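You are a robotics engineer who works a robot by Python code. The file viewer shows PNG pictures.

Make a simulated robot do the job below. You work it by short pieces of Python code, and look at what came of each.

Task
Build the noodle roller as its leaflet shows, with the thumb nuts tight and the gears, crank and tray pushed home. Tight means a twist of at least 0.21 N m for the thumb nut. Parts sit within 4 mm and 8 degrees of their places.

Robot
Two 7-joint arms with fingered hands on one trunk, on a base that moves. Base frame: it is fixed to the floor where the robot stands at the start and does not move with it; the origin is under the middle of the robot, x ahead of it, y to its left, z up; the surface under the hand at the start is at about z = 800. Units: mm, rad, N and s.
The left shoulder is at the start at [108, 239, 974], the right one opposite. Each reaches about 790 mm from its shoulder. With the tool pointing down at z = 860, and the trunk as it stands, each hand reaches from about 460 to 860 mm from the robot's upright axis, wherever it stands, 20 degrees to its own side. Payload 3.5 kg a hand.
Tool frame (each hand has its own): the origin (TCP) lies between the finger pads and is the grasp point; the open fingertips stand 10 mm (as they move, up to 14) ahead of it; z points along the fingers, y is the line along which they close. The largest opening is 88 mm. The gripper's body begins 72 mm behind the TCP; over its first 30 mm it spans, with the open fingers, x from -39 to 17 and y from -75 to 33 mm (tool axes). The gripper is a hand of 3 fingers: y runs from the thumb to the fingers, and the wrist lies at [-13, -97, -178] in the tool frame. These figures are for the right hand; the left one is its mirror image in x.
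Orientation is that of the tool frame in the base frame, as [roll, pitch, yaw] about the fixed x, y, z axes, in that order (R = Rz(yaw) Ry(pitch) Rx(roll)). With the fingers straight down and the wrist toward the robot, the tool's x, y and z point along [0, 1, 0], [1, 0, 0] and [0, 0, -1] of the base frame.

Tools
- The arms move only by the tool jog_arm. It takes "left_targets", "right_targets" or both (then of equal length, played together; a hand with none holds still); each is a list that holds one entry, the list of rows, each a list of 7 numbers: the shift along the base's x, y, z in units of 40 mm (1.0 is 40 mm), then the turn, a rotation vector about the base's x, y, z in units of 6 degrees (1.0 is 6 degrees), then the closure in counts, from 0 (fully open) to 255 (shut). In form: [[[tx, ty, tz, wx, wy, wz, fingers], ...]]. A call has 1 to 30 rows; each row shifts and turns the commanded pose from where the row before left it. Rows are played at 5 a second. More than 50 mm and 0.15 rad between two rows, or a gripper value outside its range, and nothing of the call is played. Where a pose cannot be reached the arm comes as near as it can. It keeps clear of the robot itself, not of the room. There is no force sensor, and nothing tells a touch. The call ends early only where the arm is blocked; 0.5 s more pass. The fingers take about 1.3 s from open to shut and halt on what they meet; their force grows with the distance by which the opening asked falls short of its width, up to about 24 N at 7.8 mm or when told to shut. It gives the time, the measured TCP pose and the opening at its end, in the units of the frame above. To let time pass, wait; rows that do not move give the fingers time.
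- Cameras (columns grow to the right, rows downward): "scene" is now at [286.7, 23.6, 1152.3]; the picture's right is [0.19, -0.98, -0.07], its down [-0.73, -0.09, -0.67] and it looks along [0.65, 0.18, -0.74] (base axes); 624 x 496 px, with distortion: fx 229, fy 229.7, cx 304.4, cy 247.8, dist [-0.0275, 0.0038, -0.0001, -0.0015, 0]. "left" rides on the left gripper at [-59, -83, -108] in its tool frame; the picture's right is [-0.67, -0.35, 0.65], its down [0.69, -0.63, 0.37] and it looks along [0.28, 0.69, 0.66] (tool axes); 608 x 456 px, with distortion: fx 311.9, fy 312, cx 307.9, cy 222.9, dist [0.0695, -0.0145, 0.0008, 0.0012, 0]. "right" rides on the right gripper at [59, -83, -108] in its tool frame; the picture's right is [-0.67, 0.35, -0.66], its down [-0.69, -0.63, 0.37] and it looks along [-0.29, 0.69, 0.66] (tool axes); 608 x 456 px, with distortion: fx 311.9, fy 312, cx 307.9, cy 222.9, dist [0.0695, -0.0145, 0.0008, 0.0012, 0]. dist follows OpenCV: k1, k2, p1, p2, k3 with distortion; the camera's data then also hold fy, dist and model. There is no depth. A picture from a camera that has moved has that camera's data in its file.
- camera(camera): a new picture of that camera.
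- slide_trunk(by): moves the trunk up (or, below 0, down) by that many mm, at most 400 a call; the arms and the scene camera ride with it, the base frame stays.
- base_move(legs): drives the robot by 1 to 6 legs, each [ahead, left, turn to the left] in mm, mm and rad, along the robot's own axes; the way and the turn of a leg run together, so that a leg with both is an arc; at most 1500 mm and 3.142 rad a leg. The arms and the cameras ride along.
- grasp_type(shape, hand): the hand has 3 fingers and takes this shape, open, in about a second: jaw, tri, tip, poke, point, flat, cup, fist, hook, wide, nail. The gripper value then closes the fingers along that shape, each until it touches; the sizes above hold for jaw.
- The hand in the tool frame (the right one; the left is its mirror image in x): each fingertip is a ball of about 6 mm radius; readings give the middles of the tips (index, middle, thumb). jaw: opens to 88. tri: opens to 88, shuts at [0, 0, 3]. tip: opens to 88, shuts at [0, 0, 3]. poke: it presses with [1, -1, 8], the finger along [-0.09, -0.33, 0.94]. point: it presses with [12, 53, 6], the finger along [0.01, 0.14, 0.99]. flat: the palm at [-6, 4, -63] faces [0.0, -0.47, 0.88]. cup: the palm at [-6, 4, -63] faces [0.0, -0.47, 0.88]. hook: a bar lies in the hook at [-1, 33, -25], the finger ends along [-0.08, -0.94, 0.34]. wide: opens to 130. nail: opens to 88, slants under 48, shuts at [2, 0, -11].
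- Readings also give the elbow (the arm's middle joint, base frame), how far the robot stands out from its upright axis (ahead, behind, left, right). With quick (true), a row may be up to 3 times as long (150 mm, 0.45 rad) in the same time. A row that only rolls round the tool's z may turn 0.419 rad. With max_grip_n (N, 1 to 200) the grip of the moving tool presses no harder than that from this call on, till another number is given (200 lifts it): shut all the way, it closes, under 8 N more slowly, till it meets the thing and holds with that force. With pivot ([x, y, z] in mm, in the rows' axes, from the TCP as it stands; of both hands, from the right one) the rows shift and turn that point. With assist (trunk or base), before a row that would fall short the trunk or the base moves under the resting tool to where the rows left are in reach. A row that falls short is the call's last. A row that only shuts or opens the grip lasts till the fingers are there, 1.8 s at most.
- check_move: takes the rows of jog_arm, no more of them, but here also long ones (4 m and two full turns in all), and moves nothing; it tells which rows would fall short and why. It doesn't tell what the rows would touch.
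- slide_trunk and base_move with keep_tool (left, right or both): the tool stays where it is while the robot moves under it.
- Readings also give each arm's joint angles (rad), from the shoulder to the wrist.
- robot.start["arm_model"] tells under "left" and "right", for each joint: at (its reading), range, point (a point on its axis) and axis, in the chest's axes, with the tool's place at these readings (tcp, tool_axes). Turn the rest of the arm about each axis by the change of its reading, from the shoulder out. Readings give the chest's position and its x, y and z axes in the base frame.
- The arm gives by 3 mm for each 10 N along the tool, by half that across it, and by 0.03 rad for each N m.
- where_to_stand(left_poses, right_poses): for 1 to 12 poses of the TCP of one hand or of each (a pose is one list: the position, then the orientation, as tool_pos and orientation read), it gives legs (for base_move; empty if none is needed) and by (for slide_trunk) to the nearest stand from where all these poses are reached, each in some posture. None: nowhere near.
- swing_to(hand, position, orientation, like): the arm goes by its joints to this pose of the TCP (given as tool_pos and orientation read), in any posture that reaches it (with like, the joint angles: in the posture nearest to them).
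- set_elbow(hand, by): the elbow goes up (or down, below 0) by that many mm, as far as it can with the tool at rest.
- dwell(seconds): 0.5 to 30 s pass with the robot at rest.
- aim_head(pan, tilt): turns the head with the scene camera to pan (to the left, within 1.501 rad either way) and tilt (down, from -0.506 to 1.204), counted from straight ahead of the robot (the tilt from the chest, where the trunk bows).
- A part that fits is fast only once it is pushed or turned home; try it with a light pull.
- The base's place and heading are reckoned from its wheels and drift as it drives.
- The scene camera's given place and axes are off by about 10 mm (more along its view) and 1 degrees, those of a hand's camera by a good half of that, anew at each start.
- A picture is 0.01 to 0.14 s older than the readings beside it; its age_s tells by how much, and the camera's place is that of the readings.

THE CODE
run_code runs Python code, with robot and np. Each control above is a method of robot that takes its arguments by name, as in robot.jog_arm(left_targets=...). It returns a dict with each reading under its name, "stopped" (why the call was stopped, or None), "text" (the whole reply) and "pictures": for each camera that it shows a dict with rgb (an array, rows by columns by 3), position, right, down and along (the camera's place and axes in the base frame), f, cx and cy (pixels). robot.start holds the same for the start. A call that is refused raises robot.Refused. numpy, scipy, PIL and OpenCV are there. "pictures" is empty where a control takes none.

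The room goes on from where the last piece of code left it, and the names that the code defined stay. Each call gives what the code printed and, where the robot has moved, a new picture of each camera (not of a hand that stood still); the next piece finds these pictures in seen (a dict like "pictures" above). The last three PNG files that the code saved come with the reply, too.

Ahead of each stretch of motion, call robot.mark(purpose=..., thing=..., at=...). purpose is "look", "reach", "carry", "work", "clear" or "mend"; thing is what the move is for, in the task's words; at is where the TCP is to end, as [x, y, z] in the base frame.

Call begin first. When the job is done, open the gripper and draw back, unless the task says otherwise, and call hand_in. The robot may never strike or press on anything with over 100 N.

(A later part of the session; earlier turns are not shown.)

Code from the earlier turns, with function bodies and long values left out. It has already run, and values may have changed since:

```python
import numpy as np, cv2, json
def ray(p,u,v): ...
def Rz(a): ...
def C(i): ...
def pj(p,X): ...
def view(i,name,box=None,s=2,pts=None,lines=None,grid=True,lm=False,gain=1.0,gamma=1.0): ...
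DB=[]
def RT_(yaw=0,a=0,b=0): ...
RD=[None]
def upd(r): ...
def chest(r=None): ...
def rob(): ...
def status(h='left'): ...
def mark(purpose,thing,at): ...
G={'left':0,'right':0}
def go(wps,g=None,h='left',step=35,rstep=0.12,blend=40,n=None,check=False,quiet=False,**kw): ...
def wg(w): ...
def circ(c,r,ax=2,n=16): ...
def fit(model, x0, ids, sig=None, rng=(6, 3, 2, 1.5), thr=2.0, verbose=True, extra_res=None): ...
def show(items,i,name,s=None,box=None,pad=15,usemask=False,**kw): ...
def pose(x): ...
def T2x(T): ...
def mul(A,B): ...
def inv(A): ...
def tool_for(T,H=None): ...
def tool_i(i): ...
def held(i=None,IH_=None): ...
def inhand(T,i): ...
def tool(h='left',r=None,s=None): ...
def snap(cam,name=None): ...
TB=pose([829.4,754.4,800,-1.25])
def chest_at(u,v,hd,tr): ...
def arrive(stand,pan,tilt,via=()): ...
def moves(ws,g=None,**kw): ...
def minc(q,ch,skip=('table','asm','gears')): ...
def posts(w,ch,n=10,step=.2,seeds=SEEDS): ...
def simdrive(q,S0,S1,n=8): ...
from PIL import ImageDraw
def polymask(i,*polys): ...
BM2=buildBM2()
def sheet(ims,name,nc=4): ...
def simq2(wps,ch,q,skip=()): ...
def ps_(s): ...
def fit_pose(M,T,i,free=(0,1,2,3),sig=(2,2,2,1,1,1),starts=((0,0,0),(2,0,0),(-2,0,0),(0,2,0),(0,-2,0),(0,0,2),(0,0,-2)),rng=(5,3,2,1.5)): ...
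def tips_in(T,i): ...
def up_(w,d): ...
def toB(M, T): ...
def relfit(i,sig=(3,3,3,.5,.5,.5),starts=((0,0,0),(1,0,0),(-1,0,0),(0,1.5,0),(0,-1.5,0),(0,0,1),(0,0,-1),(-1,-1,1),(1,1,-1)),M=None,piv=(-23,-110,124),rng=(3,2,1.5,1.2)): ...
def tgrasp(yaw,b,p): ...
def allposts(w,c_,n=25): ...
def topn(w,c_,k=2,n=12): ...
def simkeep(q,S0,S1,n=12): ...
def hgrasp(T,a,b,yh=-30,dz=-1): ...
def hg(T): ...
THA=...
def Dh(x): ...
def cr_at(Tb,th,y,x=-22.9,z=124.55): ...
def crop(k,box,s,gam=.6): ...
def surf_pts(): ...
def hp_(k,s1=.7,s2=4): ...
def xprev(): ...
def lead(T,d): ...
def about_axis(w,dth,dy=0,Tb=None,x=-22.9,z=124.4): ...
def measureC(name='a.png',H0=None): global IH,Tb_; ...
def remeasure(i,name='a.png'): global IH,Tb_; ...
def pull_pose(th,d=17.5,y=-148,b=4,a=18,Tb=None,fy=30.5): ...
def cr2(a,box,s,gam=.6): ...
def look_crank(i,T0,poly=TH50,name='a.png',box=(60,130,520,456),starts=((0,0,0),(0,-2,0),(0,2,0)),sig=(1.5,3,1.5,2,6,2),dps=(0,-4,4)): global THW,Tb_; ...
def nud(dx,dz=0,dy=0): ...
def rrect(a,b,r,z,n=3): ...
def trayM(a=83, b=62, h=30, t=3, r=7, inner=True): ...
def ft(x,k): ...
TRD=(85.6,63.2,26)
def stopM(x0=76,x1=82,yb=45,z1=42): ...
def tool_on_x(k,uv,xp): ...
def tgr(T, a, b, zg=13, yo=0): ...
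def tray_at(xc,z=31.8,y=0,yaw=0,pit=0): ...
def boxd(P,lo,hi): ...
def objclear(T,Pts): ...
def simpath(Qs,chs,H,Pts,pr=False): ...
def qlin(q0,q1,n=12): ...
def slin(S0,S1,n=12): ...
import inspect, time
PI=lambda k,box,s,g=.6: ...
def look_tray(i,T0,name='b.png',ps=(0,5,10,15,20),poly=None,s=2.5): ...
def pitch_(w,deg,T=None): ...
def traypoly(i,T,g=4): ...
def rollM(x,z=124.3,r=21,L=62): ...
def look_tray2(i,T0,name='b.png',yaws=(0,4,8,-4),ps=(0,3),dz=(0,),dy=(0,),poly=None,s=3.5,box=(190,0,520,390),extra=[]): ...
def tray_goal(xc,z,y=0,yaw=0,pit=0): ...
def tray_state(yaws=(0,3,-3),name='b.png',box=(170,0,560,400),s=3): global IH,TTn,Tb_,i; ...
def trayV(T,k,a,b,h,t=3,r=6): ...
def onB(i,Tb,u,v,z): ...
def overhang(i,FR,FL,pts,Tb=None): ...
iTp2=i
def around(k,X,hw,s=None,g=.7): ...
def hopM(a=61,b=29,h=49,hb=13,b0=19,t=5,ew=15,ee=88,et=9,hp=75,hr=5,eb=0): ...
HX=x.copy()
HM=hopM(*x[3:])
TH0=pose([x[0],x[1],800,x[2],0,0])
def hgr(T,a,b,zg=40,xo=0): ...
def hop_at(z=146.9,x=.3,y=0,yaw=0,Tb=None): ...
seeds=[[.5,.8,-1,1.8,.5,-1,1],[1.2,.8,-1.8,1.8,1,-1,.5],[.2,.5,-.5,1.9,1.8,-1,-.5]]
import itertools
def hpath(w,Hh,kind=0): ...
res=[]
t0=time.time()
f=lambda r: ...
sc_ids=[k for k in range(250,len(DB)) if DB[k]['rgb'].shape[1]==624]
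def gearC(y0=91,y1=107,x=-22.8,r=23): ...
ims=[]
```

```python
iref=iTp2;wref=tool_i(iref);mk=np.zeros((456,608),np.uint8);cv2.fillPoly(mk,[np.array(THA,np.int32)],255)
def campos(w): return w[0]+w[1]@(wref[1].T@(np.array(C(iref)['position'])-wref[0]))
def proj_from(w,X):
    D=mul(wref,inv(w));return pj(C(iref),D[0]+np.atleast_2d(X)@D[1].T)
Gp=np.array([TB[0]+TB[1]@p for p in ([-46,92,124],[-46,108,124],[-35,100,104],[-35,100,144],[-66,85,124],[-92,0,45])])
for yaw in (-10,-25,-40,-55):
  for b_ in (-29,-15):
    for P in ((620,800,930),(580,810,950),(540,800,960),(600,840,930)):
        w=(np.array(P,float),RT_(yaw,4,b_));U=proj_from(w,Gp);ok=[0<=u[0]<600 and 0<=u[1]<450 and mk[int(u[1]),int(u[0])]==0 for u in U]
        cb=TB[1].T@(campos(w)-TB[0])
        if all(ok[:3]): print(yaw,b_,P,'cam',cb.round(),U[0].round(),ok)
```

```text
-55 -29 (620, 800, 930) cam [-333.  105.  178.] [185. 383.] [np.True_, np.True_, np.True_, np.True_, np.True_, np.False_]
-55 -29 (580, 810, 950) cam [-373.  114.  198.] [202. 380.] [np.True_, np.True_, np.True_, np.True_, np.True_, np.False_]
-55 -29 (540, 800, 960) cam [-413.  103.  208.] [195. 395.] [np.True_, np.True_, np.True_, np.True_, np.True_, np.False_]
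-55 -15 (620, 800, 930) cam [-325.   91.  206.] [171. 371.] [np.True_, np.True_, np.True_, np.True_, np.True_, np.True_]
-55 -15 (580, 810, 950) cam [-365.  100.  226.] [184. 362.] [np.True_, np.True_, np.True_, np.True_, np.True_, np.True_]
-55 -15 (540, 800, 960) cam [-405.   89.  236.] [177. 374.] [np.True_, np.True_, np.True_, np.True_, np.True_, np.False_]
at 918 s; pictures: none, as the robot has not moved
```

```python
q_=np.array(RD[0]['left_joint angles']);c1=chest();w0=tool()
wa=up_(w0,TB[1]@[-7,0,3]);wb=up_(w0,TB[1]@[-14,0,20]);wc=up_(w0,TB[1]@[-55,3,45])
out=[]
for yaw in (-20,-30,-40,-50):
  for b_ in (-29,-38):
   for a_ in (4,14):
    for P in itertools.product((540,590,640),(800,840,880),(950,1000,1040)):
        w=(np.array(P,float),RT_(yaw,a_,b_));U=proj_from(w,Gp);ok=[8<=u[0]<600 and 0<=u[1]<440 and mk[int(u[1]),int(u[0])]==0 for u in U]
        cb=TB[1].T@(campos(w)-TB[0])
        if all(ok[:4]) and 88<cb[1]<135:
            out.append((w,yaw,a_,b_,P,cb,U[0]))
print(len(out))
rs=[]
for o in out:
    s=simq2([wa,wb,wc,o[0]],c1,q_);q6=max(q[5] for q in s['Q'])
    if q6<-.5 and s['mar']>.2: rs.append((np.linalg.norm(o[5]-[-46,100,124]),o,s,q6))
rs.sort(key=lambda r:r[0])
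for r in rs[:15]: print(round(r[0]),r[1][1:5],r[1][5].round(),r[1][6].round(),round(r[3],2),ps_(r[2]))
```

```text
81
296 (-30, 14, -38, (640, 880, 950)) [-337.  128.  167.] [329. 259.] -0.51 err 0.0 mar 0.73 j4 tv 1.3 {'leaf': 57, 'table': 32, 'asm': -10} q [0.64, 1.37, -1.05, 1.79, -0.52, -0.51, 1.99] elb [292.0, 1144.0, 1164.0]
305 (-20, 14, -38, (640, 880, 1000)) [-336.  103.  217.] [389. 261.] -0.81 err 0.0 mar 0.56 j4 tv 1.1 {'leaf': 56, 'table': 32, 'asm': -10} q [0.77, 1.44, -1.09, 1.95, -0.05, -0.81, 1.83] elb [298.0, 1144.0, 1194.0]
307 (-20, 14, -29, (640, 880, 1000)) [-332.   96.  236.] [370. 240.] -0.83 err 0.0 mar 0.56 j4 tv 1.1 {'leaf': 56, 'table': 32, 'asm': -10} q [0.89, 1.45, -1.14, 1.95, 0.31, -0.83, 1.59] elb [308.0, 1137.0, 1209.0]
307 (-30, 14, -38, (640, 880, 1000)) [-337.  128.  217.] [375. 285.] -0.5 err 0.0 mar 0.63 j4 tv 1.3 {'leaf': 56, 'table': 32, 'asm': -10} q [0.72, 1.48, -1.04, 1.88, -0.31, -0.5, 1.87] elb [289.0, 1151.0, 1198.0]
307 (-20, 4, -38, (640, 880, 1000)) [-335.  107.  228.] [378. 270.] -0.69 err 0.0 mar 0.59 j4 tv 1.1 {'leaf': 56, 'table': 32, 'asm': -10} q [0.7, 1.45, -1.01, 1.92, -0.1, -0.69, 1.96] elb [291.0, 1149.0, 1190.0]
309 (-20, 4, -29, (640, 880, 1000)) [-329.  103.  248.] [359. 249.] -0.68 err 0.0 mar 0.6 j4 tv 1.2 {'leaf': 56, 'table': 32, 'asm': -10} q [0.85, 1.48, -1.1, 1.91, 0.29, -0.68, 1.67] elb [301.0, 1143.0, 1210.0]
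310 (-30, 14, -29, (640, 880, 1000)) [-334.  121.  236.] [357. 264.] -0.52 err 0.0 mar 0.62 j4 tv 1.2 {'leaf': 56, 'table': 32, 'asm': -10} q [0.91, 1.5, -1.19, 1.89, 0.17, -0.52, 1.52] elb [301.0, 1143.0, 1221.0]
319 (-20, 14, -38, (640, 880, 1040)) [-336.  103.  257.] [427. 283.] -0.8 err 0.0 mar 0.51 j4 tv 1.2 {'leaf': 55, 'table': 32, 'asm': -10} q [0.83, 1.51, -1.07, 2.01, 0.09, -0.8, 1.75] elb [294.0, 1148.0, 1218.0]
320 (-30, 14, -38, (640, 840, 1040)) [-337.   88.  257.] [395. 346.] -0.61 err 0.0 mar 0.55 j4 tv 1.2 {'leaf': 55, 'table': 32, 'asm': -10} q [0.89, 1.47, -1.1, 1.96, 0.0, -0.61, 1.67] elb [305.0, 1139.0, 1213.0]
323 (-20, 4, -38, (640, 880, 1040)) [-335.  107.  268.] [410. 296.] -0.69 err 0.0 mar 0.53 j4 tv 1.2 {'leaf': 55, 'table': 32, 'asm': -10} q [0.77, 1.52, -1.0, 1.98, 0.06, -0.69, 1.87] elb [287.0, 1153.0, 1215.0]
324 (-20, 14, -29, (640, 880, 1040)) [-332.   96.  276.] [405. 258.] -0.84 err 0.0 mar 0.52 j4 tv 1.2 {'leaf': 55, 'table': 32, 'asm': -10} q [0.95, 1.51, -1.11, 1.99, 0.46, -0.84, 1.5] elb [303.0, 1141.0, 1230.0]
327 (-30, 14, -29, (640, 880, 1040)) [-334.  121.  276.] [392. 281.] -0.52 err 0.0 mar 0.58 j4 tv 1.3 {'leaf': 56, 'table': 32, 'asm': -10} q [1.0, 1.57, -1.2, 1.94, 0.36, -0.52, 1.39] elb [295.0, 1146.0, 1244.0]
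327 (-20, 4, -29, (640, 880, 1040)) [-329.  103.  288.] [389. 271.] -0.69 err 0.0 mar 0.56 j4 tv 1.2 {'leaf': 55, 'table': 32, 'asm': -10} q [0.92, 1.54, -1.08, 1.96, 0.46, -0.69, 1.58] elb [296.0, 1146.0, 1233.0]
345 (-30, 14, -38, (590, 880, 950)) [-387.  127.  167.] [320. 261.] -0.67 err 0.0 mar 0.53 j4 tv 1.3 {'leaf': 56, 'table': 32, 'asm': -10} q [0.57, 1.47, -1.08, 1.98, -0.51, -0.67, 2.06] elb [274.0, 1160.0, 1180.0]
353 (-20, 14, -38, (590, 880, 1000)) [-386.  102.  217.] [375. 257.] -0.93 err 0.0 mar 0.37 j4 tv 1.2 {'leaf': 55, 'table': 32, 'asm': -10} q [0.68, 1.52, -1.07, 2.14, -0.07, -0.95, 1.91] elb [278.0, 1159.0, 1205.0]
at 918 s; pictures: none, as the robot has not moved
```

```python
A_H,B_H=10,-5
wh=hgr(TH0,A_H,B_H);Hh=mul(inv(wh),TH0);wpre=up_(wh,(0,0,85))
P_=lambda *a:np.array(a,float)
for S in ([140,420,-28,-289],[140,450,-28,-289],[130,430,-25,-289]):
    c2=chest_at(*S);print('STAND',S)
    for end in ((420,420,990),(440,450,1010)):
        wr=(P_(*end),RT_(-62,8,-10))
        ret=[wa,wb,wc,(P_(560,760,950),RT_(-15,5,-24)),(P_(450,620,990),RT_(-40,7,-16)),wr]
        s=simq2(ret,c1,q_);print(' ret',ps_(s),round(max(q[5] for q in s['Q']),2))
        d=simdrive(s['q'],[*rob(),-289],S,12);print(' drive',d)
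        s2=simq2([wpre,wh],c2,s['q']);print(' pick',ps_(s2),round(max(q[5] for q in s2['Q']),2))
        s3=simq2(hpath(wh,Hh,1),c2,s2['q']);print(' carry',ps_(s3),round(max(q[5] for q in s3['Q']),2))
        wf=tool_for(hop_at(),Hh)
        s4=simq2([up_(wf,(-5,0,40)),(P_(640,880,1020),RT_(-20,14,-29))],c2,s3['q']);print(' look',ps_(s4),round(max(q[5] for q in s4['Q']),2))
```

```text
STAND [140, 420, -28, -289]
 ret err 0.0 mar 0.28 j4 tv 2.1 {'leaf': 22, 'table': 32, 'asm': -10} q [1.35, 0.3, -1.21, 1.61, 0.98, -1.3, 1.18] elb [394.0, 811.0, 1142.0] -0.93
 drive ({'leaf': 28}, array([496.,  70., 989.]), array([-73.,   8., -10.]))
 pick err 0.1 mar 0.46 j2 tv 0.6 {'leaf': 28, 'table': 28} q [1.23, 0.06, -1.39, 1.12, 0.89, -0.82, 0.68] elb [495.0, 421.0, 1087.0] -0.82
 carry err 0.1 mar 0.47 j2 tv 2.4 {'leaf': 32, 'table': 36, 'asm': 30} q [0.87, 1.78, -1.23, 1.62, 1.22, -0.77, 1.16] elb [476.0, 840.0, 1275.0] -0.77
 look err 0.1 mar 0.02 j2 tv 3.9 {'asm': 38} q [1.44, 2.55, -2.28, 1.93, 0.92, 0.47, 0.17] elb [260.0, 888.0, 1316.0] 0.47
 ret err 0.0 mar 0.28 j4 tv 2.0 {'leaf': 22, 'table': 32, 'asm': -10} q [1.35, 0.42, -1.18, 1.69, 1.05, -1.3, 1.14] elb [405.0, 842.0, 1155.0] -0.93
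 drive ({'leaf': 33}, array([ 522.,   95., 1009.]), array([-73.,   8., -10.]))
 pick err 0.1 mar 0.46 j2 tv 0.6 {'leaf': 27, 'table': 28} q [1.22, 0.06, -1.38, 1.12, 0.89, -0.83, 0.67] elb [494.0, 421.0, 1085.0] -0.83
 carry err 0.1 mar 0.47 j2 tv 2.4 {'leaf': 32, 'table': 36, 'asm': 30} q [0.85, 1.78, -1.2, 1.61, 1.22, -0.77, 1.16] elb [476.0, 841.0, 1274.0] -0.77
 look err 0.1 mar 0.02 j2 tv 4.0 {'asm': 38} q [1.44, 2.55, -2.28, 1.93, 0.92, 0.47, 0.17] elb [260.0, 888.0, 1316.0] 0.47
STAND [140, 450, -28, -289]
 ret err 0.0 mar 0.28 j4 tv 2.1 {'leaf': 22, 'table': 32, 'asm': -10} q [1.35, 0.3, -1.21, 1.61, 0.98, -1.3, 1.18] elb [394.0, 811.0, 1142.0] -0.93
 drive ({'leaf': 28}, array([496., 100., 989.]), array([-73.,   8., -10.]))
 pick err 0.0 mar 0.34 j2 tv 0.7 {'leaf': 29, 'table': 28} q [1.27, -0.07, -1.38, 0.9, 0.97, -0.74, 0.55] elb [469.0, 421.0, 1094.0] -0.74
 carry err 0.0 mar 0.35 j2 tv 2.5 {'leaf': 32, 'table': 36, 'asm': 30} q [0.9, 1.74, -1.21, 1.66, 1.19, -0.87, 1.26] elb [485.0, 865.0, 1269.0] -0.76
 look err 52.3 mar 0.02 j2 tv 3.3 {'asm': 38} q [1.75, 2.55, -2.45, 2.04, -1.7, -0.18, 2.98] elb [268.0, 929.0, 1267.0] -0.11
 ret err 0.0 mar 0.28 j4 tv 2.0 {'leaf': 22, 'table': 32, 'asm': -10} q [1.35, 0.42, -1.18, 1.69, 1.05, -1.3, 1.14] elb [405.0, 842.0, 1155.0] -0.93
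 drive ({'leaf': 33}, array([ 522.,  125., 1009.]), array([-73.,   8., -10.]))
 pick err 0.1 mar 0.34 j2 tv 0.8 {'leaf': 31, 'table': 28} q [1.27, -0.07, -1.37, 0.9, 0.97, -0.75, 0.55] elb [468.0, 422.0, 1093.0] -0.75
 carry err 0.0 mar 0.35 j2 tv 2.5 {'leaf': 32, 'table': 36, 'asm': 30} q [0.88, 1.74, -1.18, 1.66, 1.19, -0.87, 1.25] elb [485.0, 865.0, 1268.0] -0.77
 look err 52.3 mar 0.02 j2 tv 3.3 {'asm': 38} q [1.75, 2.55, -2.45, 2.04, -1.7, -0.18, 2.98] elb [268.0, 929.0, 1267.0] -0.11
STAND [130, 430, -25, -289]
 ret err 0.0 mar 0.28 j4 tv 2.1 {'leaf': 22, 'table': 32, 'asm': -10} q [1.35, 0.3, -1.21, 1.61, 0.98, -1.3, 1.18] elb [394.0, 811.0, 1142.0] -0.93
 drive ({'leaf': 35}, array([504.,  99., 989.]), array([-70.,   8., -10.]))
 pick err 0.1 mar 0.35 j2 tv 0.8 {'leaf': 36, 'table': 28} q [1.27, -0.05, -1.39, 0.94, 0.99, -0.74, 0.51] elb [463.0, 422.0, 1093.0] -0.74
 carry err 0.0 mar 0.36 j2 tv 2.4 {'leaf': 32, 'table': 36, 'asm': 30} q [0.94, 1.65, -1.2, 1.54, 1.24, -0.86, 1.12] elb [471.0, 850.0, 1254.0] -0.76
 look err 0.1 mar 0.02 j2 tv 4.1 {'asm': 38} q [1.68, 2.55, -2.31, 1.94, 0.72, 0.25, 0.4] elb [231.0, 913.0, 1281.0] 0.25
 ret err 0.0 mar 0.28 j4 tv 2.0 {'leaf': 22, 'table': 32, 'asm': -10} q [1.35, 0.42, -1.18, 1.69, 1.05, -1.3, 1.14] elb [405.0, 842.0, 1155.0] -0.93
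 drive ({'leaf': 29}, array([ 528.,  126., 1009.]), array([-70.,   8., -10.]))
 pick err 0.1 mar 0.35 j2 tv 0.8 {'leaf': 37, 'table': 28} q [1.26, -0.05, -1.38, 0.94, 0.99, -0.74, 0.51] elb [462.0, 422.0, 1091.0] -0.74
 carry err 0.0 mar 0.36 j2 tv 2.4 {'leaf': 32, 'table': 36, 'asm': 30} q [0.92, 1.65, -1.17, 1.54, 1.24, -0.87, 1.12] elb [471.0, 851.0, 1252.0] -0.76
 look err 0.1 mar 0.02 j2 tv 4.1 {'asm': 38} q [1.68, 2.55, -2.31, 1.94, 0.72, 0.25, 0.4] elb [231.0, 913.0, 1281.0] 0.25
at 918 s; pictures: none, as the robot has not moved
```

```python
wlook=(P_(635,872,1000),RT_(-20,14,-29))
s=simq2([wa,wb,wc,wlook],c1,q_);print(ps_(s))
mark('clear','tray',wlook[0])
moves([wa,wb]);
go([wc,wlook],g=wg(18),step=30)
i=snap('left');j=snap('scene');iG=i
u=pj(C(i),Gp[:1])[0];print(u)
view(i,'a.png',box=(int(u[0])-70,int(u[1])-70,int(u[0])+70,int(u[1])+70),s=8,gamma=.55)
```

```text
err 0.0 mar 0.54 j4 tv 1.1 {'leaf': 56, 'table': 32, 'asm': -10} q [0.89, 1.44, -1.13, 1.97, 0.32, -0.87, 1.6] elb [310.0, 1135.0, 1206.0]
left tcp [634.77 873.52 997.3 ] ang [-20.17  14.27 -28.91] w 19.5 q [0.89, 1.456, -1.141, 1.995, 0.312, -0.885, 1.611] elb [ 313. 1138. 1209.] rob [  1.78 693.33 -16.23] tr [-290.0, 165.0] t 921.2  
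[363.75 244.85]
at 921 s; pictures: scene, left, a.png
```

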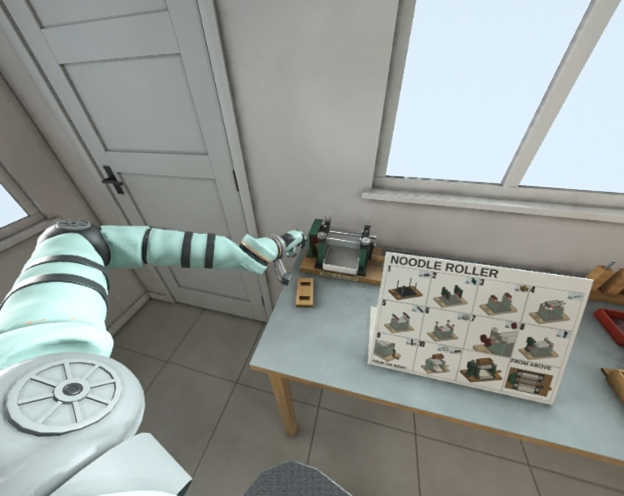

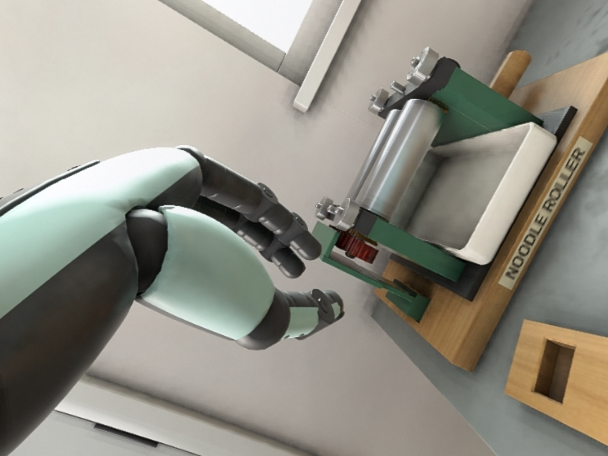

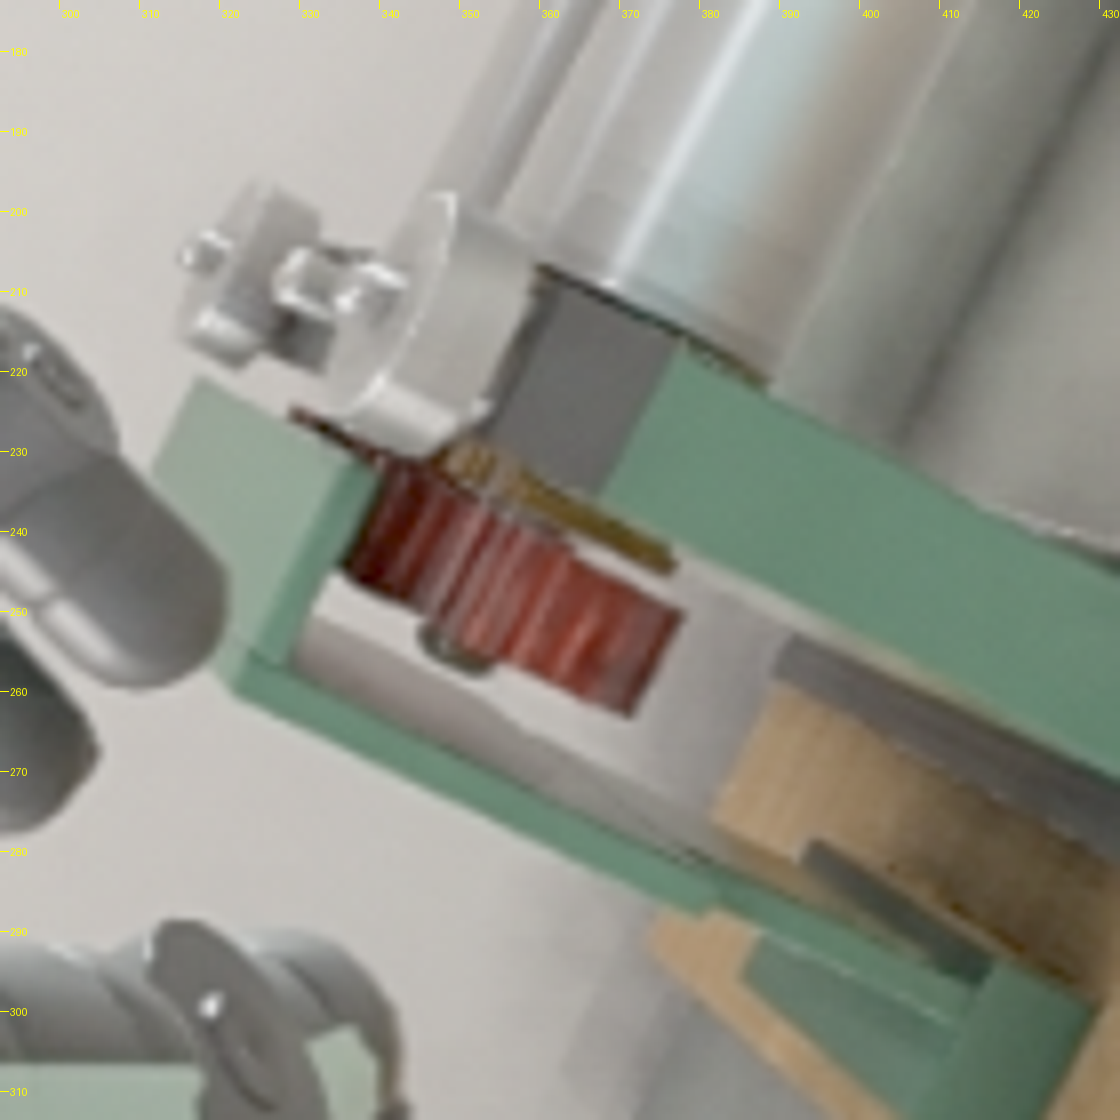

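```python
T0=mul(TB,pose([-8,0,31.8,0,0,0]))
polymask(i,THA,traypoly(i,T0,2));Tb_=relfit(i,piv=(-50,0,90),rng=(6,4,2,1.5),starts=((0,0,0),(3,0,0),(-3,0,0),(0,2,0),(0,-2,0),(0,0,2),(0,0,-2)))
def onX(i,Tb,u,v,x):
    p=C(i);o=Tb[1].T@(np.array(p['position'])-Tb[0]);d=Tb[1].T@ray(p,u,v);return o+d*(x-o[0])/d[0]
cv_=lambda a,b:(293+a/8-.5,174+b/8-.5)
for n,(a,b,x_) in dict(inner_low=(686,612,-30),outer_low=(632,719,-30),inner_mid=(570,553,-44),outer_mid=(515,660,-44),tip=(450,668,-25),flange=(672,576,-30),frame_out=(600,496,-66),frame_in=(682,342,-66)).items(): print(n,onX(i,Tb_,*cv_(a,b),x_).round(1))
polymask(i,THA)
M=trayV(mul(Tb_,pose([-8,0,31.8,0,0,0])),i,*TRD,2.6,8);M['E']=[e for e in M['E'] if e[:,0].max()<-60 or True]
Tt=fit_pose(M,mul(Tb_,pose([-8,0,31.8,0,0,0])),i,free=(0,1,3),sig=(4,2,2,2,1,1),starts=((0,0,0),(2,0,0),(-2,0,0)),rng=(3,2,1.5))
print('tray',T2x(mul(inv(Tb_),Tt)).round(2))
show([(BM2,Tb_),(M,Tt)],i,'b.png',s=4,box=(300,30,608,380))
```

```text
4.49 [ 1.85 -1.14 -0.61 -0.14  0.18  0.04]
4.47 [-2.35 -1.04  0.15 -0.07  0.69 -0.04]
4.46 [-2.22 -1.07  0.01 -0.07  0.58 -0.05]
4.46 [-2.2  -1.07 -0.   -0.07  0.56 -0.05]
inner_low [-30.   91.4 101. ]
outer_low [-30.  107.1 100.9]
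inner_mid [-44.   91.2 124. ]
outer_mid [-44.  106.2 124.1]
tip [-25.  112.  124.4]
flange [-30.  88. 105.]
frame_out [-66.   83.8 132.2]
frame_in [-66.   63.8 131.9]
fit [ 1.88 -2.13  0.15] [7.56, 7.55, 5.69]
tray [-6.12 -2.13 31.8   0.15  0.    0.  ]
at 921 s; pictures: b.png
```

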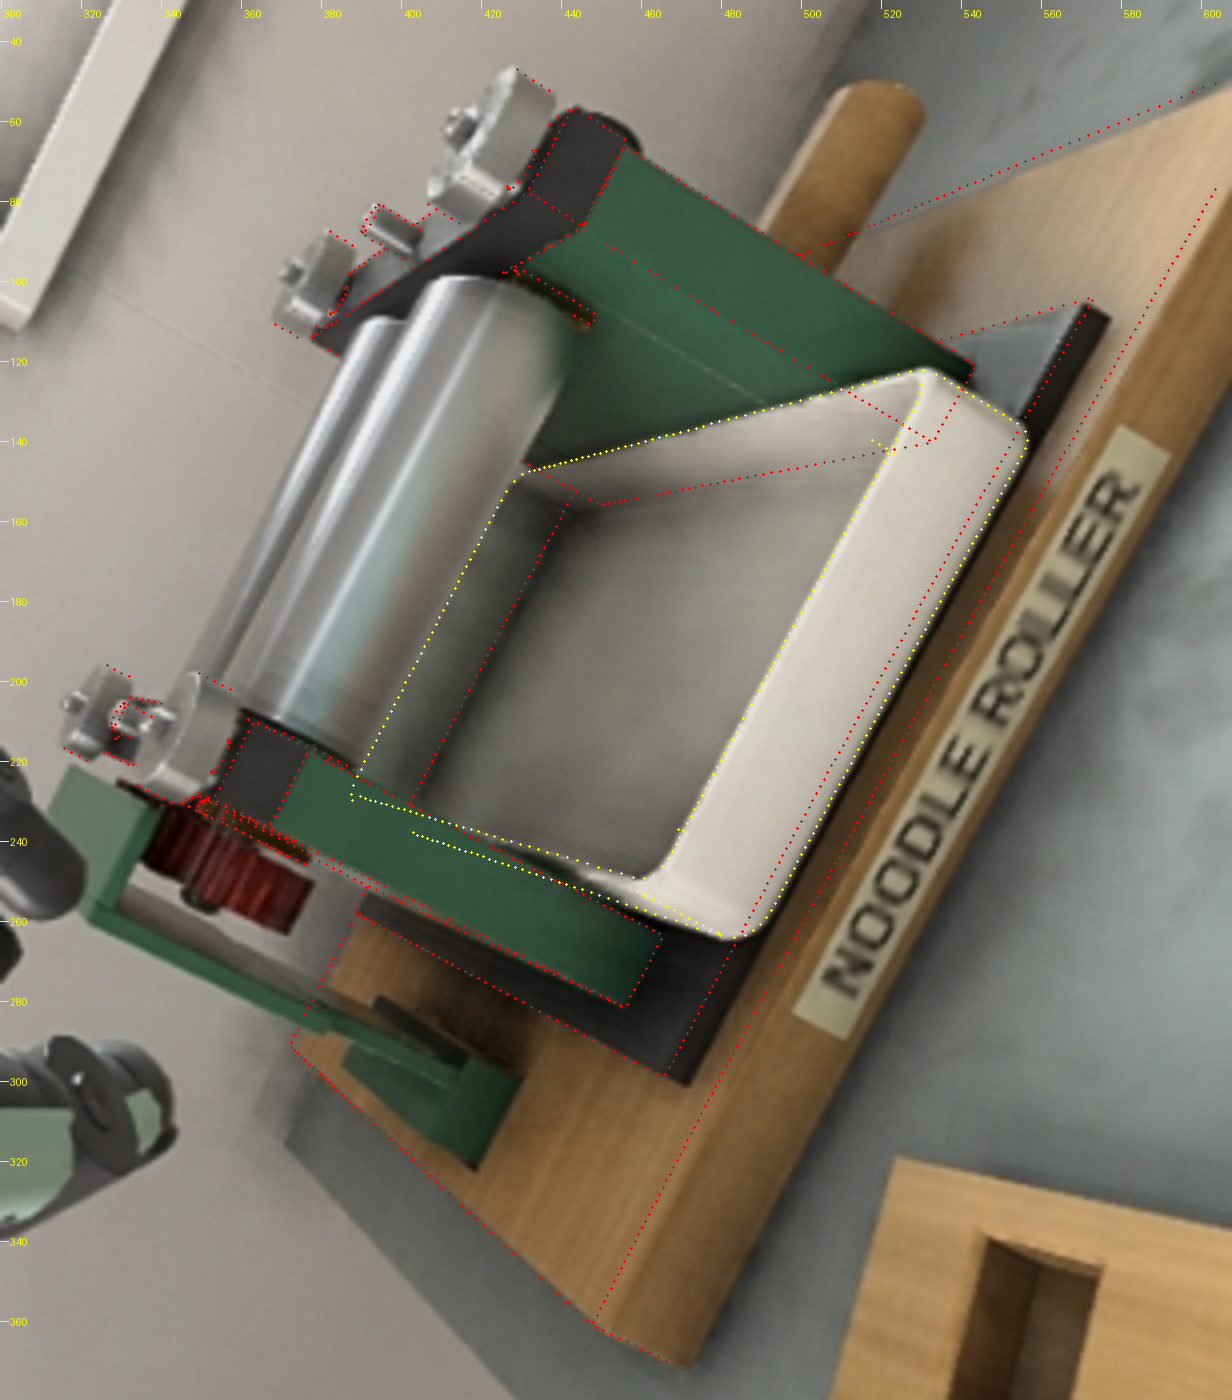

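```python
q_=np.array(RD[0]['left_joint angles']);c1=chest();S2=[130,430,-25,-289];c2=chest_at(*S2)
best=[]
for mids in ([(P_(500,760,1030),RT_(-32,12,-22)),(P_(440,600,1040),RT_(-48,11,-14))],[(P_(480,760,1020),RT_(-32,12,-22)),(P_(420,600,1020),RT_(-48,11,-14))],[(P_(470,700,1050),RT_(-40,12,-18))]):
  for end in ((410,410,1010),(420,400,1030),(400,370,1000)):
    wr=(P_(*end),RT_(-68,10,-8));ret=mids+[wr]
    s=simq2(ret,c1,q_);d=simdrive(s['q'],[*rob(),-289],S2,12);s2=simq2([wpre,wh],c2,s['q'])
    print(len(mids),end,ps_(s),round(max(q[5] for q in s['Q']),2),'\n     drive',d,'\n     pick',ps_(s2));best.append(ret)
```

```text
2 (410, 410, 1010) err 0.1 mar 0.11 j4 tv 1.6 {} q [1.47, 0.3, -1.27, 1.57, 1.1, -1.24, 1.1] elb [397.0, 800.0, 1179.0] -0.9 
     drive ({'leaf': 65}, array([ 493.,   88., 1008.]), array([-76.,  10.,  -8.])) 
     pick err 0.1 mar 0.35 j2 tv 0.7 {'leaf': 55, 'table': 28} q [1.29, -0.05, -1.43, 0.94, 1.01, -0.71, 0.54] elb [465.0, 420.0, 1098.0]
2 (420, 400, 1030) err 0.0 mar 0.11 j4 tv 1.7 {} q [1.51, 0.28, -1.24, 1.51, 1.16, -1.23, 1.04] elb [396.0, 791.0, 1191.0] -0.9 
     drive ({'leaf': 71}, array([ 501.,   77., 1028.]), array([-76.,  10.,  -8.])) 
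     pick err 0.1 mar 0.35 j2 tv 0.6 {'leaf': 55, 'table': 28} q [1.29, -0.05, -1.42, 0.94, 1.0, -0.72, 0.53] elb [464.0, 420.0, 1097.0]
2 (400, 370, 1000) err 0.1 mar 0.11 j4 tv 1.8 {} q [1.5, 0.16, -1.28, 1.4, 1.08, -1.2, 1.07] elb [378.0, 761.0, 1174.0] -0.9 
     drive ({'leaf': 74}, array([477.,  50., 998.]), array([-76.,  10.,  -8.])) 
     pick err 0.1 mar 0.35 j2 tv 0.6 {'leaf': 55, 'table': 28} q [1.3, -0.05, -1.44, 0.94, 1.01, -0.71, 0.54] elb [465.0, 420.0, 1099.0]
2 (410, 410, 1010) err 0.1 mar 0.06 j4 tv 1.8 {} q [1.45, 0.29, -1.25, 1.57, 1.1, -1.26, 1.08] elb [396.0, 800.0, 1173.0] -0.9 
     drive ({'leaf': 61}, array([ 493.,   88., 1008.]), array([-76.,  10.,  -8.])) 
     pick err 0.1 mar 0.35 j2 tv 0.7 {'leaf': 55, 'table': 28} q [1.28, -0.05, -1.41, 0.94, 1.0, -0.72, 0.53] elb [464.0, 421.0, 1096.0]
2 (420, 400, 1030) err 0.1 mar 0.06 j4 tv 1.8 {} q [1.5, 0.28, -1.22, 1.51, 1.15, -1.25, 1.03] elb [395.0, 791.0, 1186.0] -0.9 
     drive ({'leaf': 71}, array([ 501.,   77., 1028.]), array([-76.,  10.,  -8.])) 
     pick err 0.1 mar 0.35 j2 tv 0.6 {'leaf': 55, 'table': 28} q [1.28, -0.05, -1.4, 0.94, 1.0, -0.73, 0.52] elb [463.0, 421.0, 1094.0]
2 (400, 370, 1000) err 0.1 mar 0.06 j4 tv 2.0 {} q [1.48, 0.15, -1.26, 1.4, 1.07, -1.21, 1.06] elb [377.0, 761.0, 1170.0] -0.9 
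     drive ({'leaf': 71}, array([477.,  50., 998.]), array([-76.,  10.,  -8.])) 
     pick err 0.1 mar 0.35 j2 tv 0.6 {'leaf': 55, 'table': 28} q [1.28, -0.05, -1.42, 0.94, 1.0, -0.72, 0.53] elb [464.0, 421.0, 1096.0]
1 (410, 410, 1010) err 0.0 mar 0.12 j4 tv 1.6 {} q [1.49, 0.3, -1.29, 1.57, 1.1, -1.22, 1.11] elb [398.0, 799.0, 1184.0] -0.9 
     drive ({'leaf': 66}, array([ 493.,   88., 1008.]), array([-76.,  10.,  -8.])) 
     pick err 0.1 mar 0.36 j2 tv 0.7 {'leaf': 55, 'table': 28} q [1.3, -0.05, -1.45, 0.94, 1.02, -0.7, 0.55] elb [465.0, 419.0, 1101.0]
1 (420, 400, 1030) err 0.0 mar 0.12 j4 tv 1.6 {} q [1.53, 0.29, -1.26, 1.51, 1.16, -1.22, 1.05] elb [396.0, 791.0, 1196.0] -0.9 
     drive ({'leaf': 71}, array([ 501.,   77., 1028.]), array([-76.,  10.,  -8.])) 
     pick err 0.1 mar 0.35 j2 tv 0.6 {'leaf': 55, 'table': 28} q [1.3, -0.05, -1.44, 0.94, 1.01, -0.71, 0.54] elb [465.0, 420.0, 1100.0]
1 (400, 370, 1000) err 0.0 mar 0.12 j4 tv 1.8 {} q [1.51, 0.16, -1.3, 1.4, 1.08, -1.19, 1.08] elb [379.0, 760.0, 1178.0] -0.9 
     drive ({'leaf': 77}, array([477.,  50., 998.]), array([-76.,  10.,  -8.])) 
     pick err 0.1 mar 0.36 j2 tv 0.6 {'leaf': 55, 'table': 28} q [1.3, -0.05, -1.45, 0.94, 1.02, -0.7, 0.55] elb [466.0, 419.0, 1101.0]
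at 921 s; pictures: none, as the robot has not moved
```

```python
for mids,end in (([(P_(560,720,1090),RT_(-36,12,-18)),(P_(480,540,1095),RT_(-54,11,-12))],(420,395,1040)),([(P_(545,730,1060),RT_(-36,12,-18)),(P_(470,560,1050),RT_(-54,11,-12))],(410,385,1010)),([(P_(530,730,1050),RT_(-30,12,-15)),(P_(465,570,1040),RT_(-48,11,-8))],(410,385,1010))):
    wr=(P_(*end),RT_(-72,10,-6));ret=mids+[wr]
    s=simq2(ret,c1,q_);d=simdrive(s['q'],[*rob(),-289],S2,12);s2=simq2([wpre,wh],c2,s['q'])
    print(len(mids),end,ps_(s),round(max(q[5] for q in s['Q']),2),'\n     drive',d,'\n     pick',ps_(s2));best.append(ret)
```

```text
2 (420, 395, 1040) err 0.0 mar 0.37 j4 tv 1.7 {'leaf': 39} q [1.6, 0.29, -1.29, 1.46, 1.28, -1.15, 0.93] elb [396.0, 785.0, 1216.0] -0.9 
     drive ({'leaf': 78}, array([ 501.,   72., 1038.]), array([-80.,  10.,  -6.])) 
     pick err 0.1 mar 0.36 j2 tv 0.5 {'leaf': 55, 'table': 28} q [1.32, -0.04, -1.47, 0.94, 1.02, -0.69, 0.56] elb [466.0, 418.0, 1104.0]
2 (410, 385, 1010) err 0.0 mar 0.32 j4 tv 1.7 {'leaf': 36} q [1.55, 0.23, -1.32, 1.42, 1.2, -1.13, 0.96] elb [389.0, 774.0, 1196.0] -0.9 
     drive ({'leaf': 74}, array([ 489.,   63., 1008.]), array([-80.,  10.,  -6.])) 
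     pick err 0.1 mar 0.36 j2 tv 0.5 {'leaf': 55, 'table': 28} q [1.32, -0.04, -1.47, 0.94, 1.02, -0.69, 0.56] elb [466.0, 418.0, 1104.0]
2 (410, 385, 1010) err 0.1 mar 0.29 j4 tv 1.8 {'leaf': 41} q [1.51, 0.22, -1.27, 1.42, 1.18, -1.17, 0.94] elb [388.0, 775.0, 1184.0] -0.91 
     drive ({'leaf': 74}, array([ 489.,   63., 1008.]), array([-80.,  10.,  -6.])) 
     pick err 0.1 mar 0.35 j2 tv 0.5 {'leaf': 55, 'table': 28} q [1.29, -0.05, -1.42, 0.94, 1.0, -0.72, 0.53] elb [464.0, 420.0, 1097.0]
at 921 s; pictures: none, as the robot has not moved
```

```python
mark('reach','hopper',wh[0])
go(best[-1],step=38,rstep=.12)
q_=np.array(RD[0]['left_joint angles']);d=simdrive(q_,[*rob(),-289],S2,12);print(d);assert min(list(d[0].values())+[99])>45
j=arrive(S2[:3],None,None)
q_=np.array(RD[0]['left_joint angles']);wpre=up_(wh,(0,2,62));s=simq2([wpre,wh],chest(),q_);print(ps_(s));assert s['cl'].get('leaf',99)>35
go([wpre],g=wg(80),step=28)
i=snap('left');iH0=i
```

```text
left tcp [ 410.08  382.68 1011.4 ] ang [-71.96   9.8   -5.94] w 19.3 q [1.517, 0.223, -1.264, 1.447, 1.183, -1.196, 0.963] elb [ 394.  773. 1184.] rob [  1.78 693.33 -16.23] tr [-290.0, 165.0] t 924.9  
({'leaf': 77}, array([ 484.,   65., 1012.]), array([-80.,  10.,  -6.]))
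robot [123.72 434.93 -25.56] None
at [123.81 430.   -25.32] n 296
err 0.1 mar 0.38 j2 tv 0.5 {'leaf': 55, 'table': 28} q [1.28, -0.02, -1.42, 0.96, 1.01, -0.71, 0.53] elb [463.0, 420.0, 1098.0]
left tcp [473.44  36.46 905.7 ] ang [-88.9    9.85  -4.9 ] w 81.2 q [1.368, 0.072, -1.353, 1.162, 1.08, -0.892, 0.627] elb [ 490.  432. 1127.] rob [123.73 430.12 -25.32] tr [-289.0, 166.0] t 928.8
at 929 s; pictures: scene, right, left
```

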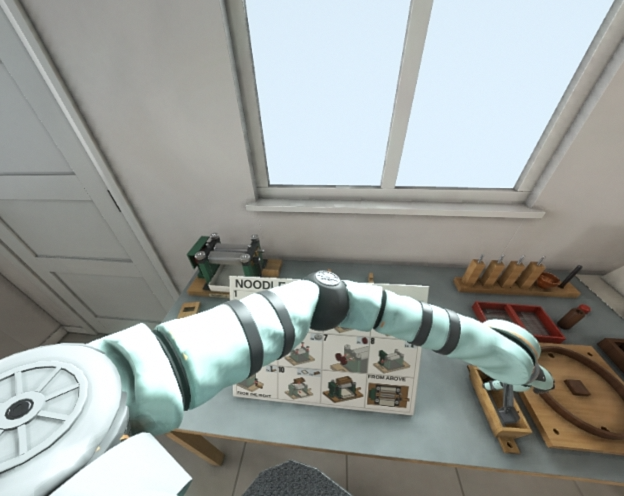

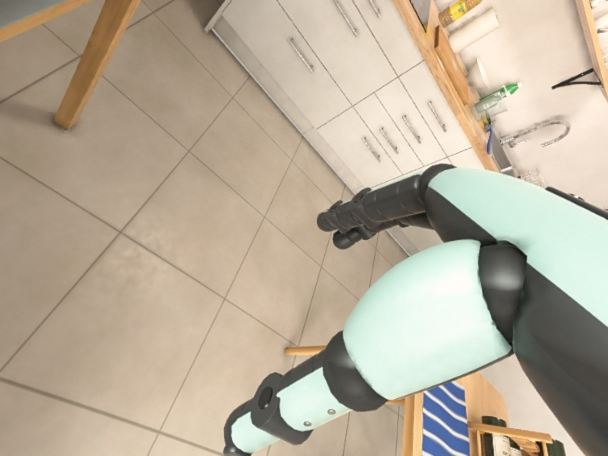

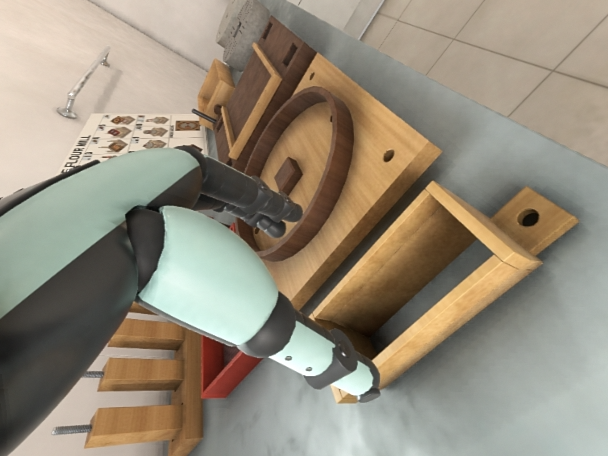

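```python
TH80=[(0,200),(75,168),(150,144),(202,141),(215,155),(268,178),(305,205),(306,222),(290,240),(262,240),(250,240),(272,272),(284,292),(305,312),(345,326),(362,350),(384,368),(384,398),(362,408),(330,394),(305,384),(265,362),(240,358),(190,334),(135,308),(60,398),(0,456)]
polymask(i,TH80)
T1=fit_pose(HM,TH0,i,free=(0,1,2,3,4,5),sig=(6,6,3,2,.7,.7),starts=((0,0,0),(3,0,0),(-3,0,0),(0,3,0),(0,-3,0),(0,0,3),(0,0,-3)))
print(T2x(T1).round(2))
x0=np.r_[np.zeros(6),HX[3:]];sg=np.array([3,3,3,1,1,1,.3,.2,.3,3,.5,.4,.4,.4,.5,.3,.5])
x=fit(lambda x,k:(hopM(*x[6:]),mul(T1,pose(x[:6]))),x0,[i],rng=(3,2,1.5,1.2),verbose=True,extra_res=lambda x:(x-x0)/sg)
HM2=hopM(*x[6:]);T1=mul(T1,pose(x[:6]));HX2=x[6:].copy();print(T2x(T1).round(2),HX2.round(2));tips_in(T1,i)
show([(HM2,T1)],i,'b.png',s=4.5)
```

```text
fit [ 0.6   0.77 -0.17 -0.14  0.21  0.25] [7.05, 7.05, 7.05, 7.05, 7.05, 5.8, 5.58]
[474.89  35.07 799.83   0.2    0.21   0.25]
fit [ 0.08 -0.36 -0.49  0.05 -0.11 -0.11 62.4  29.27 49.37 13.09 19.15  5.11 14.15 87.59  6.96 75.36  4.82] n [468] med 0.09 sd [0.15 0.24 0.44 0.07 0.11 0.18 0.14 0.11 0.2  1.82 0.11 0.06 0.08 0.17 0.21 0.16 0.13]
[474.98  34.71 799.34   0.25   0.1    0.14] [62.4  29.27 49.37 13.09 19.15  5.11 14.15 87.59  6.96 75.36  4.82]
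tips in part [[-6.3, -40.6, 105.2], [7.0, -42.4, 107.1], [-2.4, 50.1, 99.7]] tcp [ -1.9   4.1 105.9]
at 929 s; pictures: b.png
```

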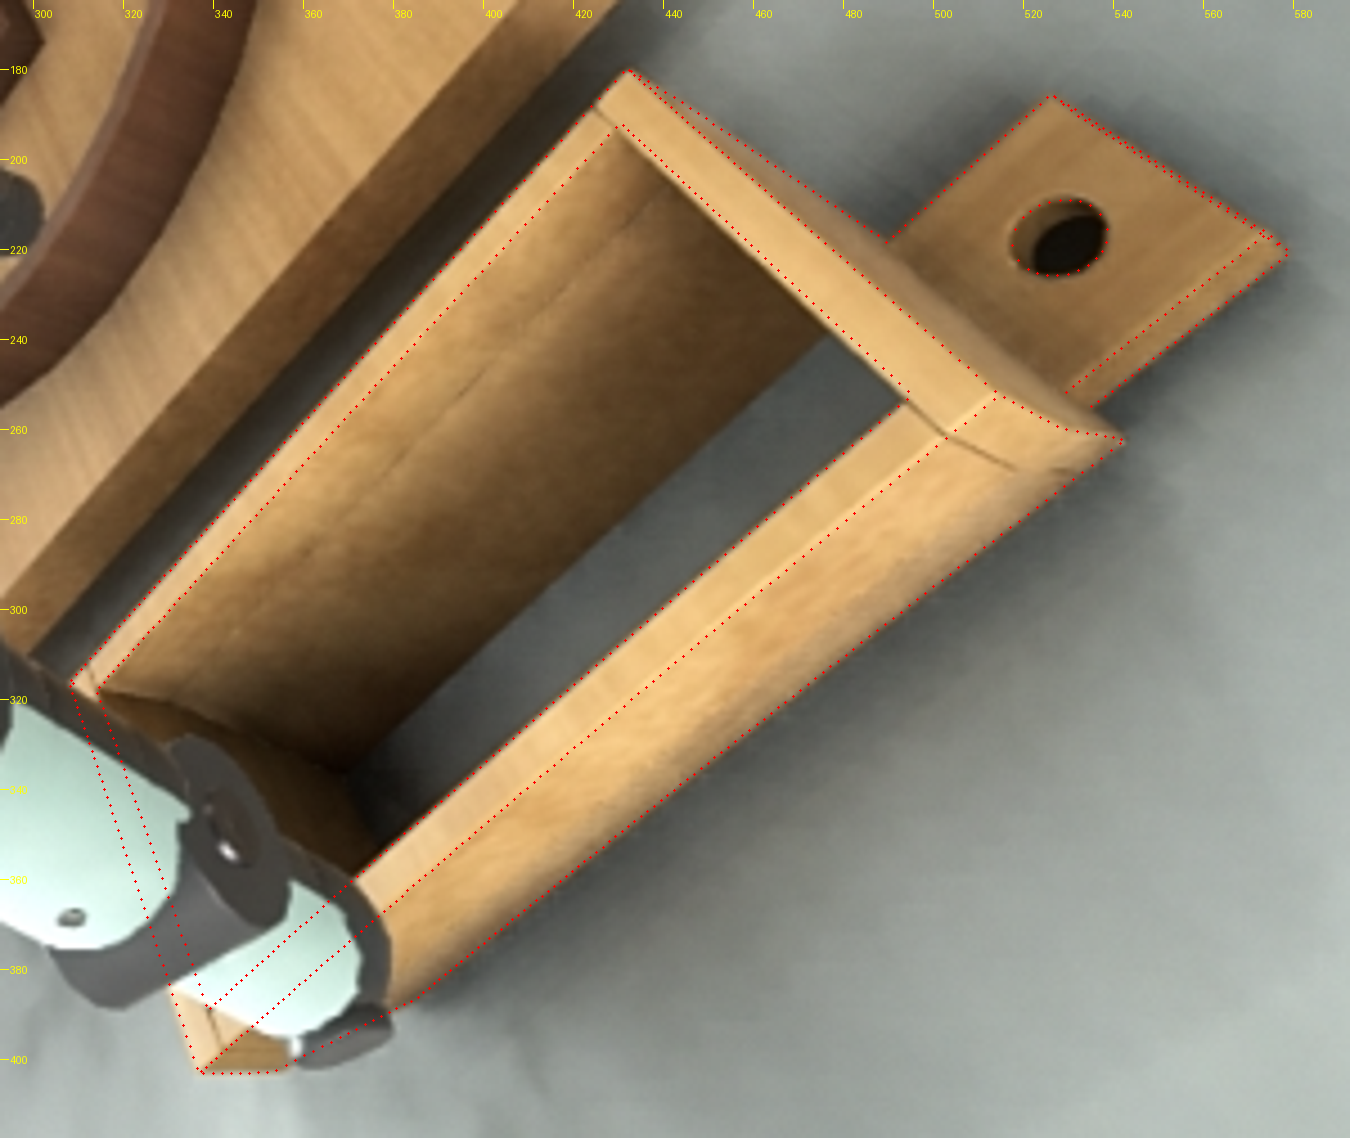

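```python
HM=HM2;TH1=T1
wh=hgr(TH1,10,-2,zg=39.5);print(wh[0],tool()[0])
mark('reach','hopper',wh[0])
go([up_(wh,(0,0,25)),wh],step=22)
i=snap('left');polymask(i,TH80)
T2=fit_pose(HM,TH1,i,free=(0,1,2,3,4,5),sig=(3,3,3,1,1,1),starts=((0,0,0),(2,0,0),(-2,0,0),(0,2,0),(0,-2,0),(0,0,2),(0,0,-2)))
print(T2x(T2).round(2));tips_in(T2,i)
show([(HM,T2)],i,'b.png',s=3)
```

```text
[473.55  34.7  841.62] [473.22  38.57 905.23]
left tcp [472.47  33.69 840.7 ] ang [-89.36   9.91  -2.27] w 81.2 q [1.349, -0.049, -1.489, 0.915, 1.126, -0.721, 0.515] elb [ 464.  411. 1113.] rob [123.73 430.12 -25.32] tr [-289.0, 166.0] t 930.0  
fit [-0.1  -1.49  0.68  0.1  -0.09  0.05] [6.31, 6.31, 6.31, 6.3, 6.3, 3.75, 3.56]
[474.88  33.21 800.02   0.35   0.02   0.19]
tips in part [[-6.5, -44.6, 39.5], [6.8, -46.5, 41.3], [-2.2, 46.2, 38.0]] tcp [-1.9  0.  42.2]
at 930 s; pictures: scene, left, b.png
```

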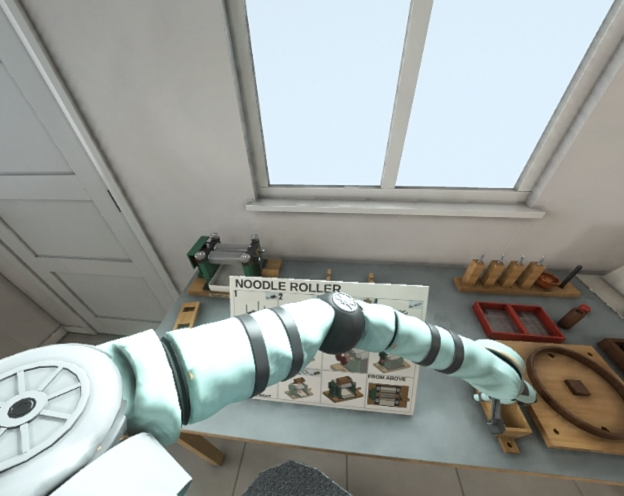

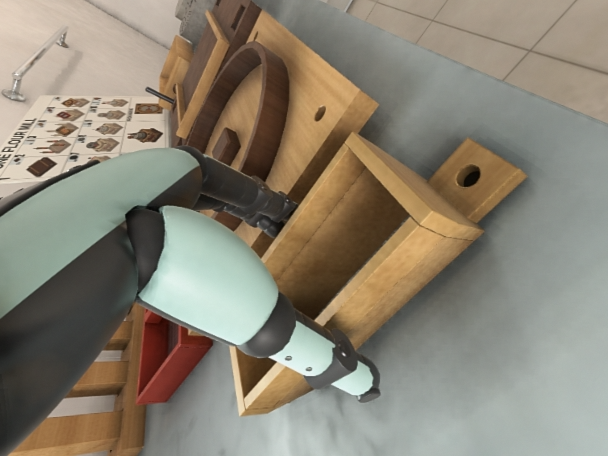

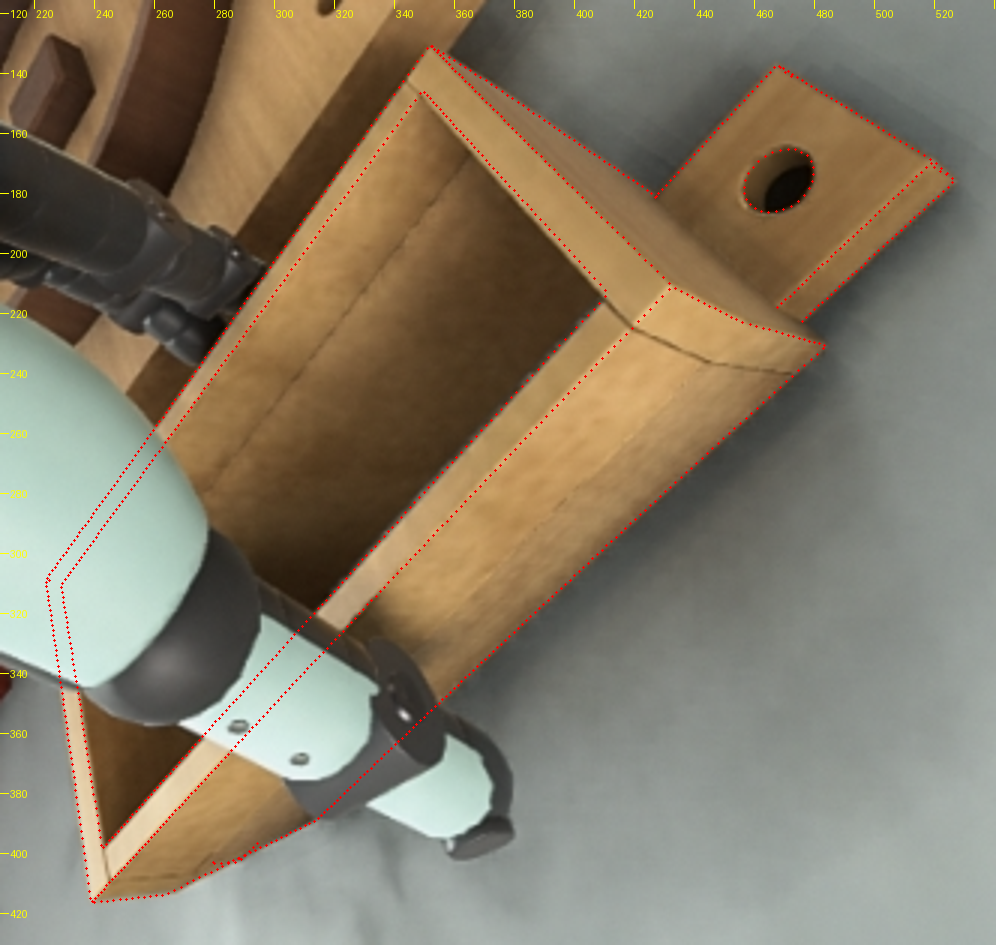

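```python
r=upd(robot.jog_arm(left_targets=[[[0,0,0,0,0,0,255]]*2],max_grip_n=14));G['left']=255;status()
i=snap('left');TH58=[(0,200),(75,168),(150,144),(202,141),(215,155),(268,178),(312,212),(312,232),(290,250),(262,245),(272,272),(284,292),(305,305),(340,312),(358,330),(372,345),(372,372),(350,382),(325,378),(300,372),(265,362),(240,358),(190,334),(135,308),(60,398),(0,456)]
def look_hop(i,T0,name='b.png',s=3,sig=(3,3,3,3,3,3),poly=None):
    polymask(i,poly or TH58)
    T=fit_pose(HM,T0,i,free=(0,1,2,3,4,5),sig=sig,starts=((0,0,0),(2,0,0),(-2,0,0),(0,2,0),(0,-2,0),(0,0,2),(0,0,-2)))
    print('hopper',T2x(T).round(2));tips_in(T,i)
    if name: show([(HM,T)],i,name,s=s)
    return T
T3h=look_hop(i,T2,name='a.png');IH=inhand(T3h,i)
assert 50<DB[i]['rd']['left_width']<62
mark('carry','hopper',tool_for(hop_at())[0])
go([up_(tool(),(0,-1,30))],step=12)
i=snap('left');T4h=look_hop(i,held(i));print('slip',T2x(mul(inv(held(i)),T4h)).round(2))
```

```text
left tcp [472.38  33.71 840.9 ] ang [-89.36   9.91  -2.27] w 58.5 q [1.349, -0.049, -1.489, 0.915, 1.126, -0.721, 0.515] elb [ 464.  411. 1113.] rob [123.73 430.12 -25.32] tr [-289.0, 166.0] t 932.0  
fit [-0.25 -2.6   0.22  1.73  0.01 -0.75] [6.3, 6.29, 4.15, 4.13, 4.08, 3.85, 3.19]
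hopper [474.64  30.61 800.23   2.08   0.02  -0.56]
tips in part [[-6.6, -33.8, 37.0], [7.7, -31.6, 42.1], [-1.4, 33.2, 38.1]] tcp [-1.7  2.2 42.2]
left tcp [471.73  32.52 870.7 ] ang [-89.36   9.8   -2.38] w 58.5 q [1.393, -0.009, -1.457, 1.004, 1.148, -0.796, 0.565] elb [ 474.  415. 1128.] rob [123.73 430.12 -25.32] tr [-289.0, 166.0] t 933.1  
fit [-0.02 -0.04  0.08 -0.56  0.68  0.24] [6.26, 6.26, 6.26, 6.25, 6.25, 6.25, 5.82]
hopper [474.53  29.28 828.82   1.5    0.62  -0.32]
tips in part [[-6.7, -33.6, 36.9], [7.6, -31.3, 42.2], [-0.4, 32.5, 38.6]] tcp [-2.2  2.4 42. ]
slip [-0.02 -0.04  0.08 -0.56  0.68  0.24]
at 933 s; pictures: scene, left, a.png, b.png
```

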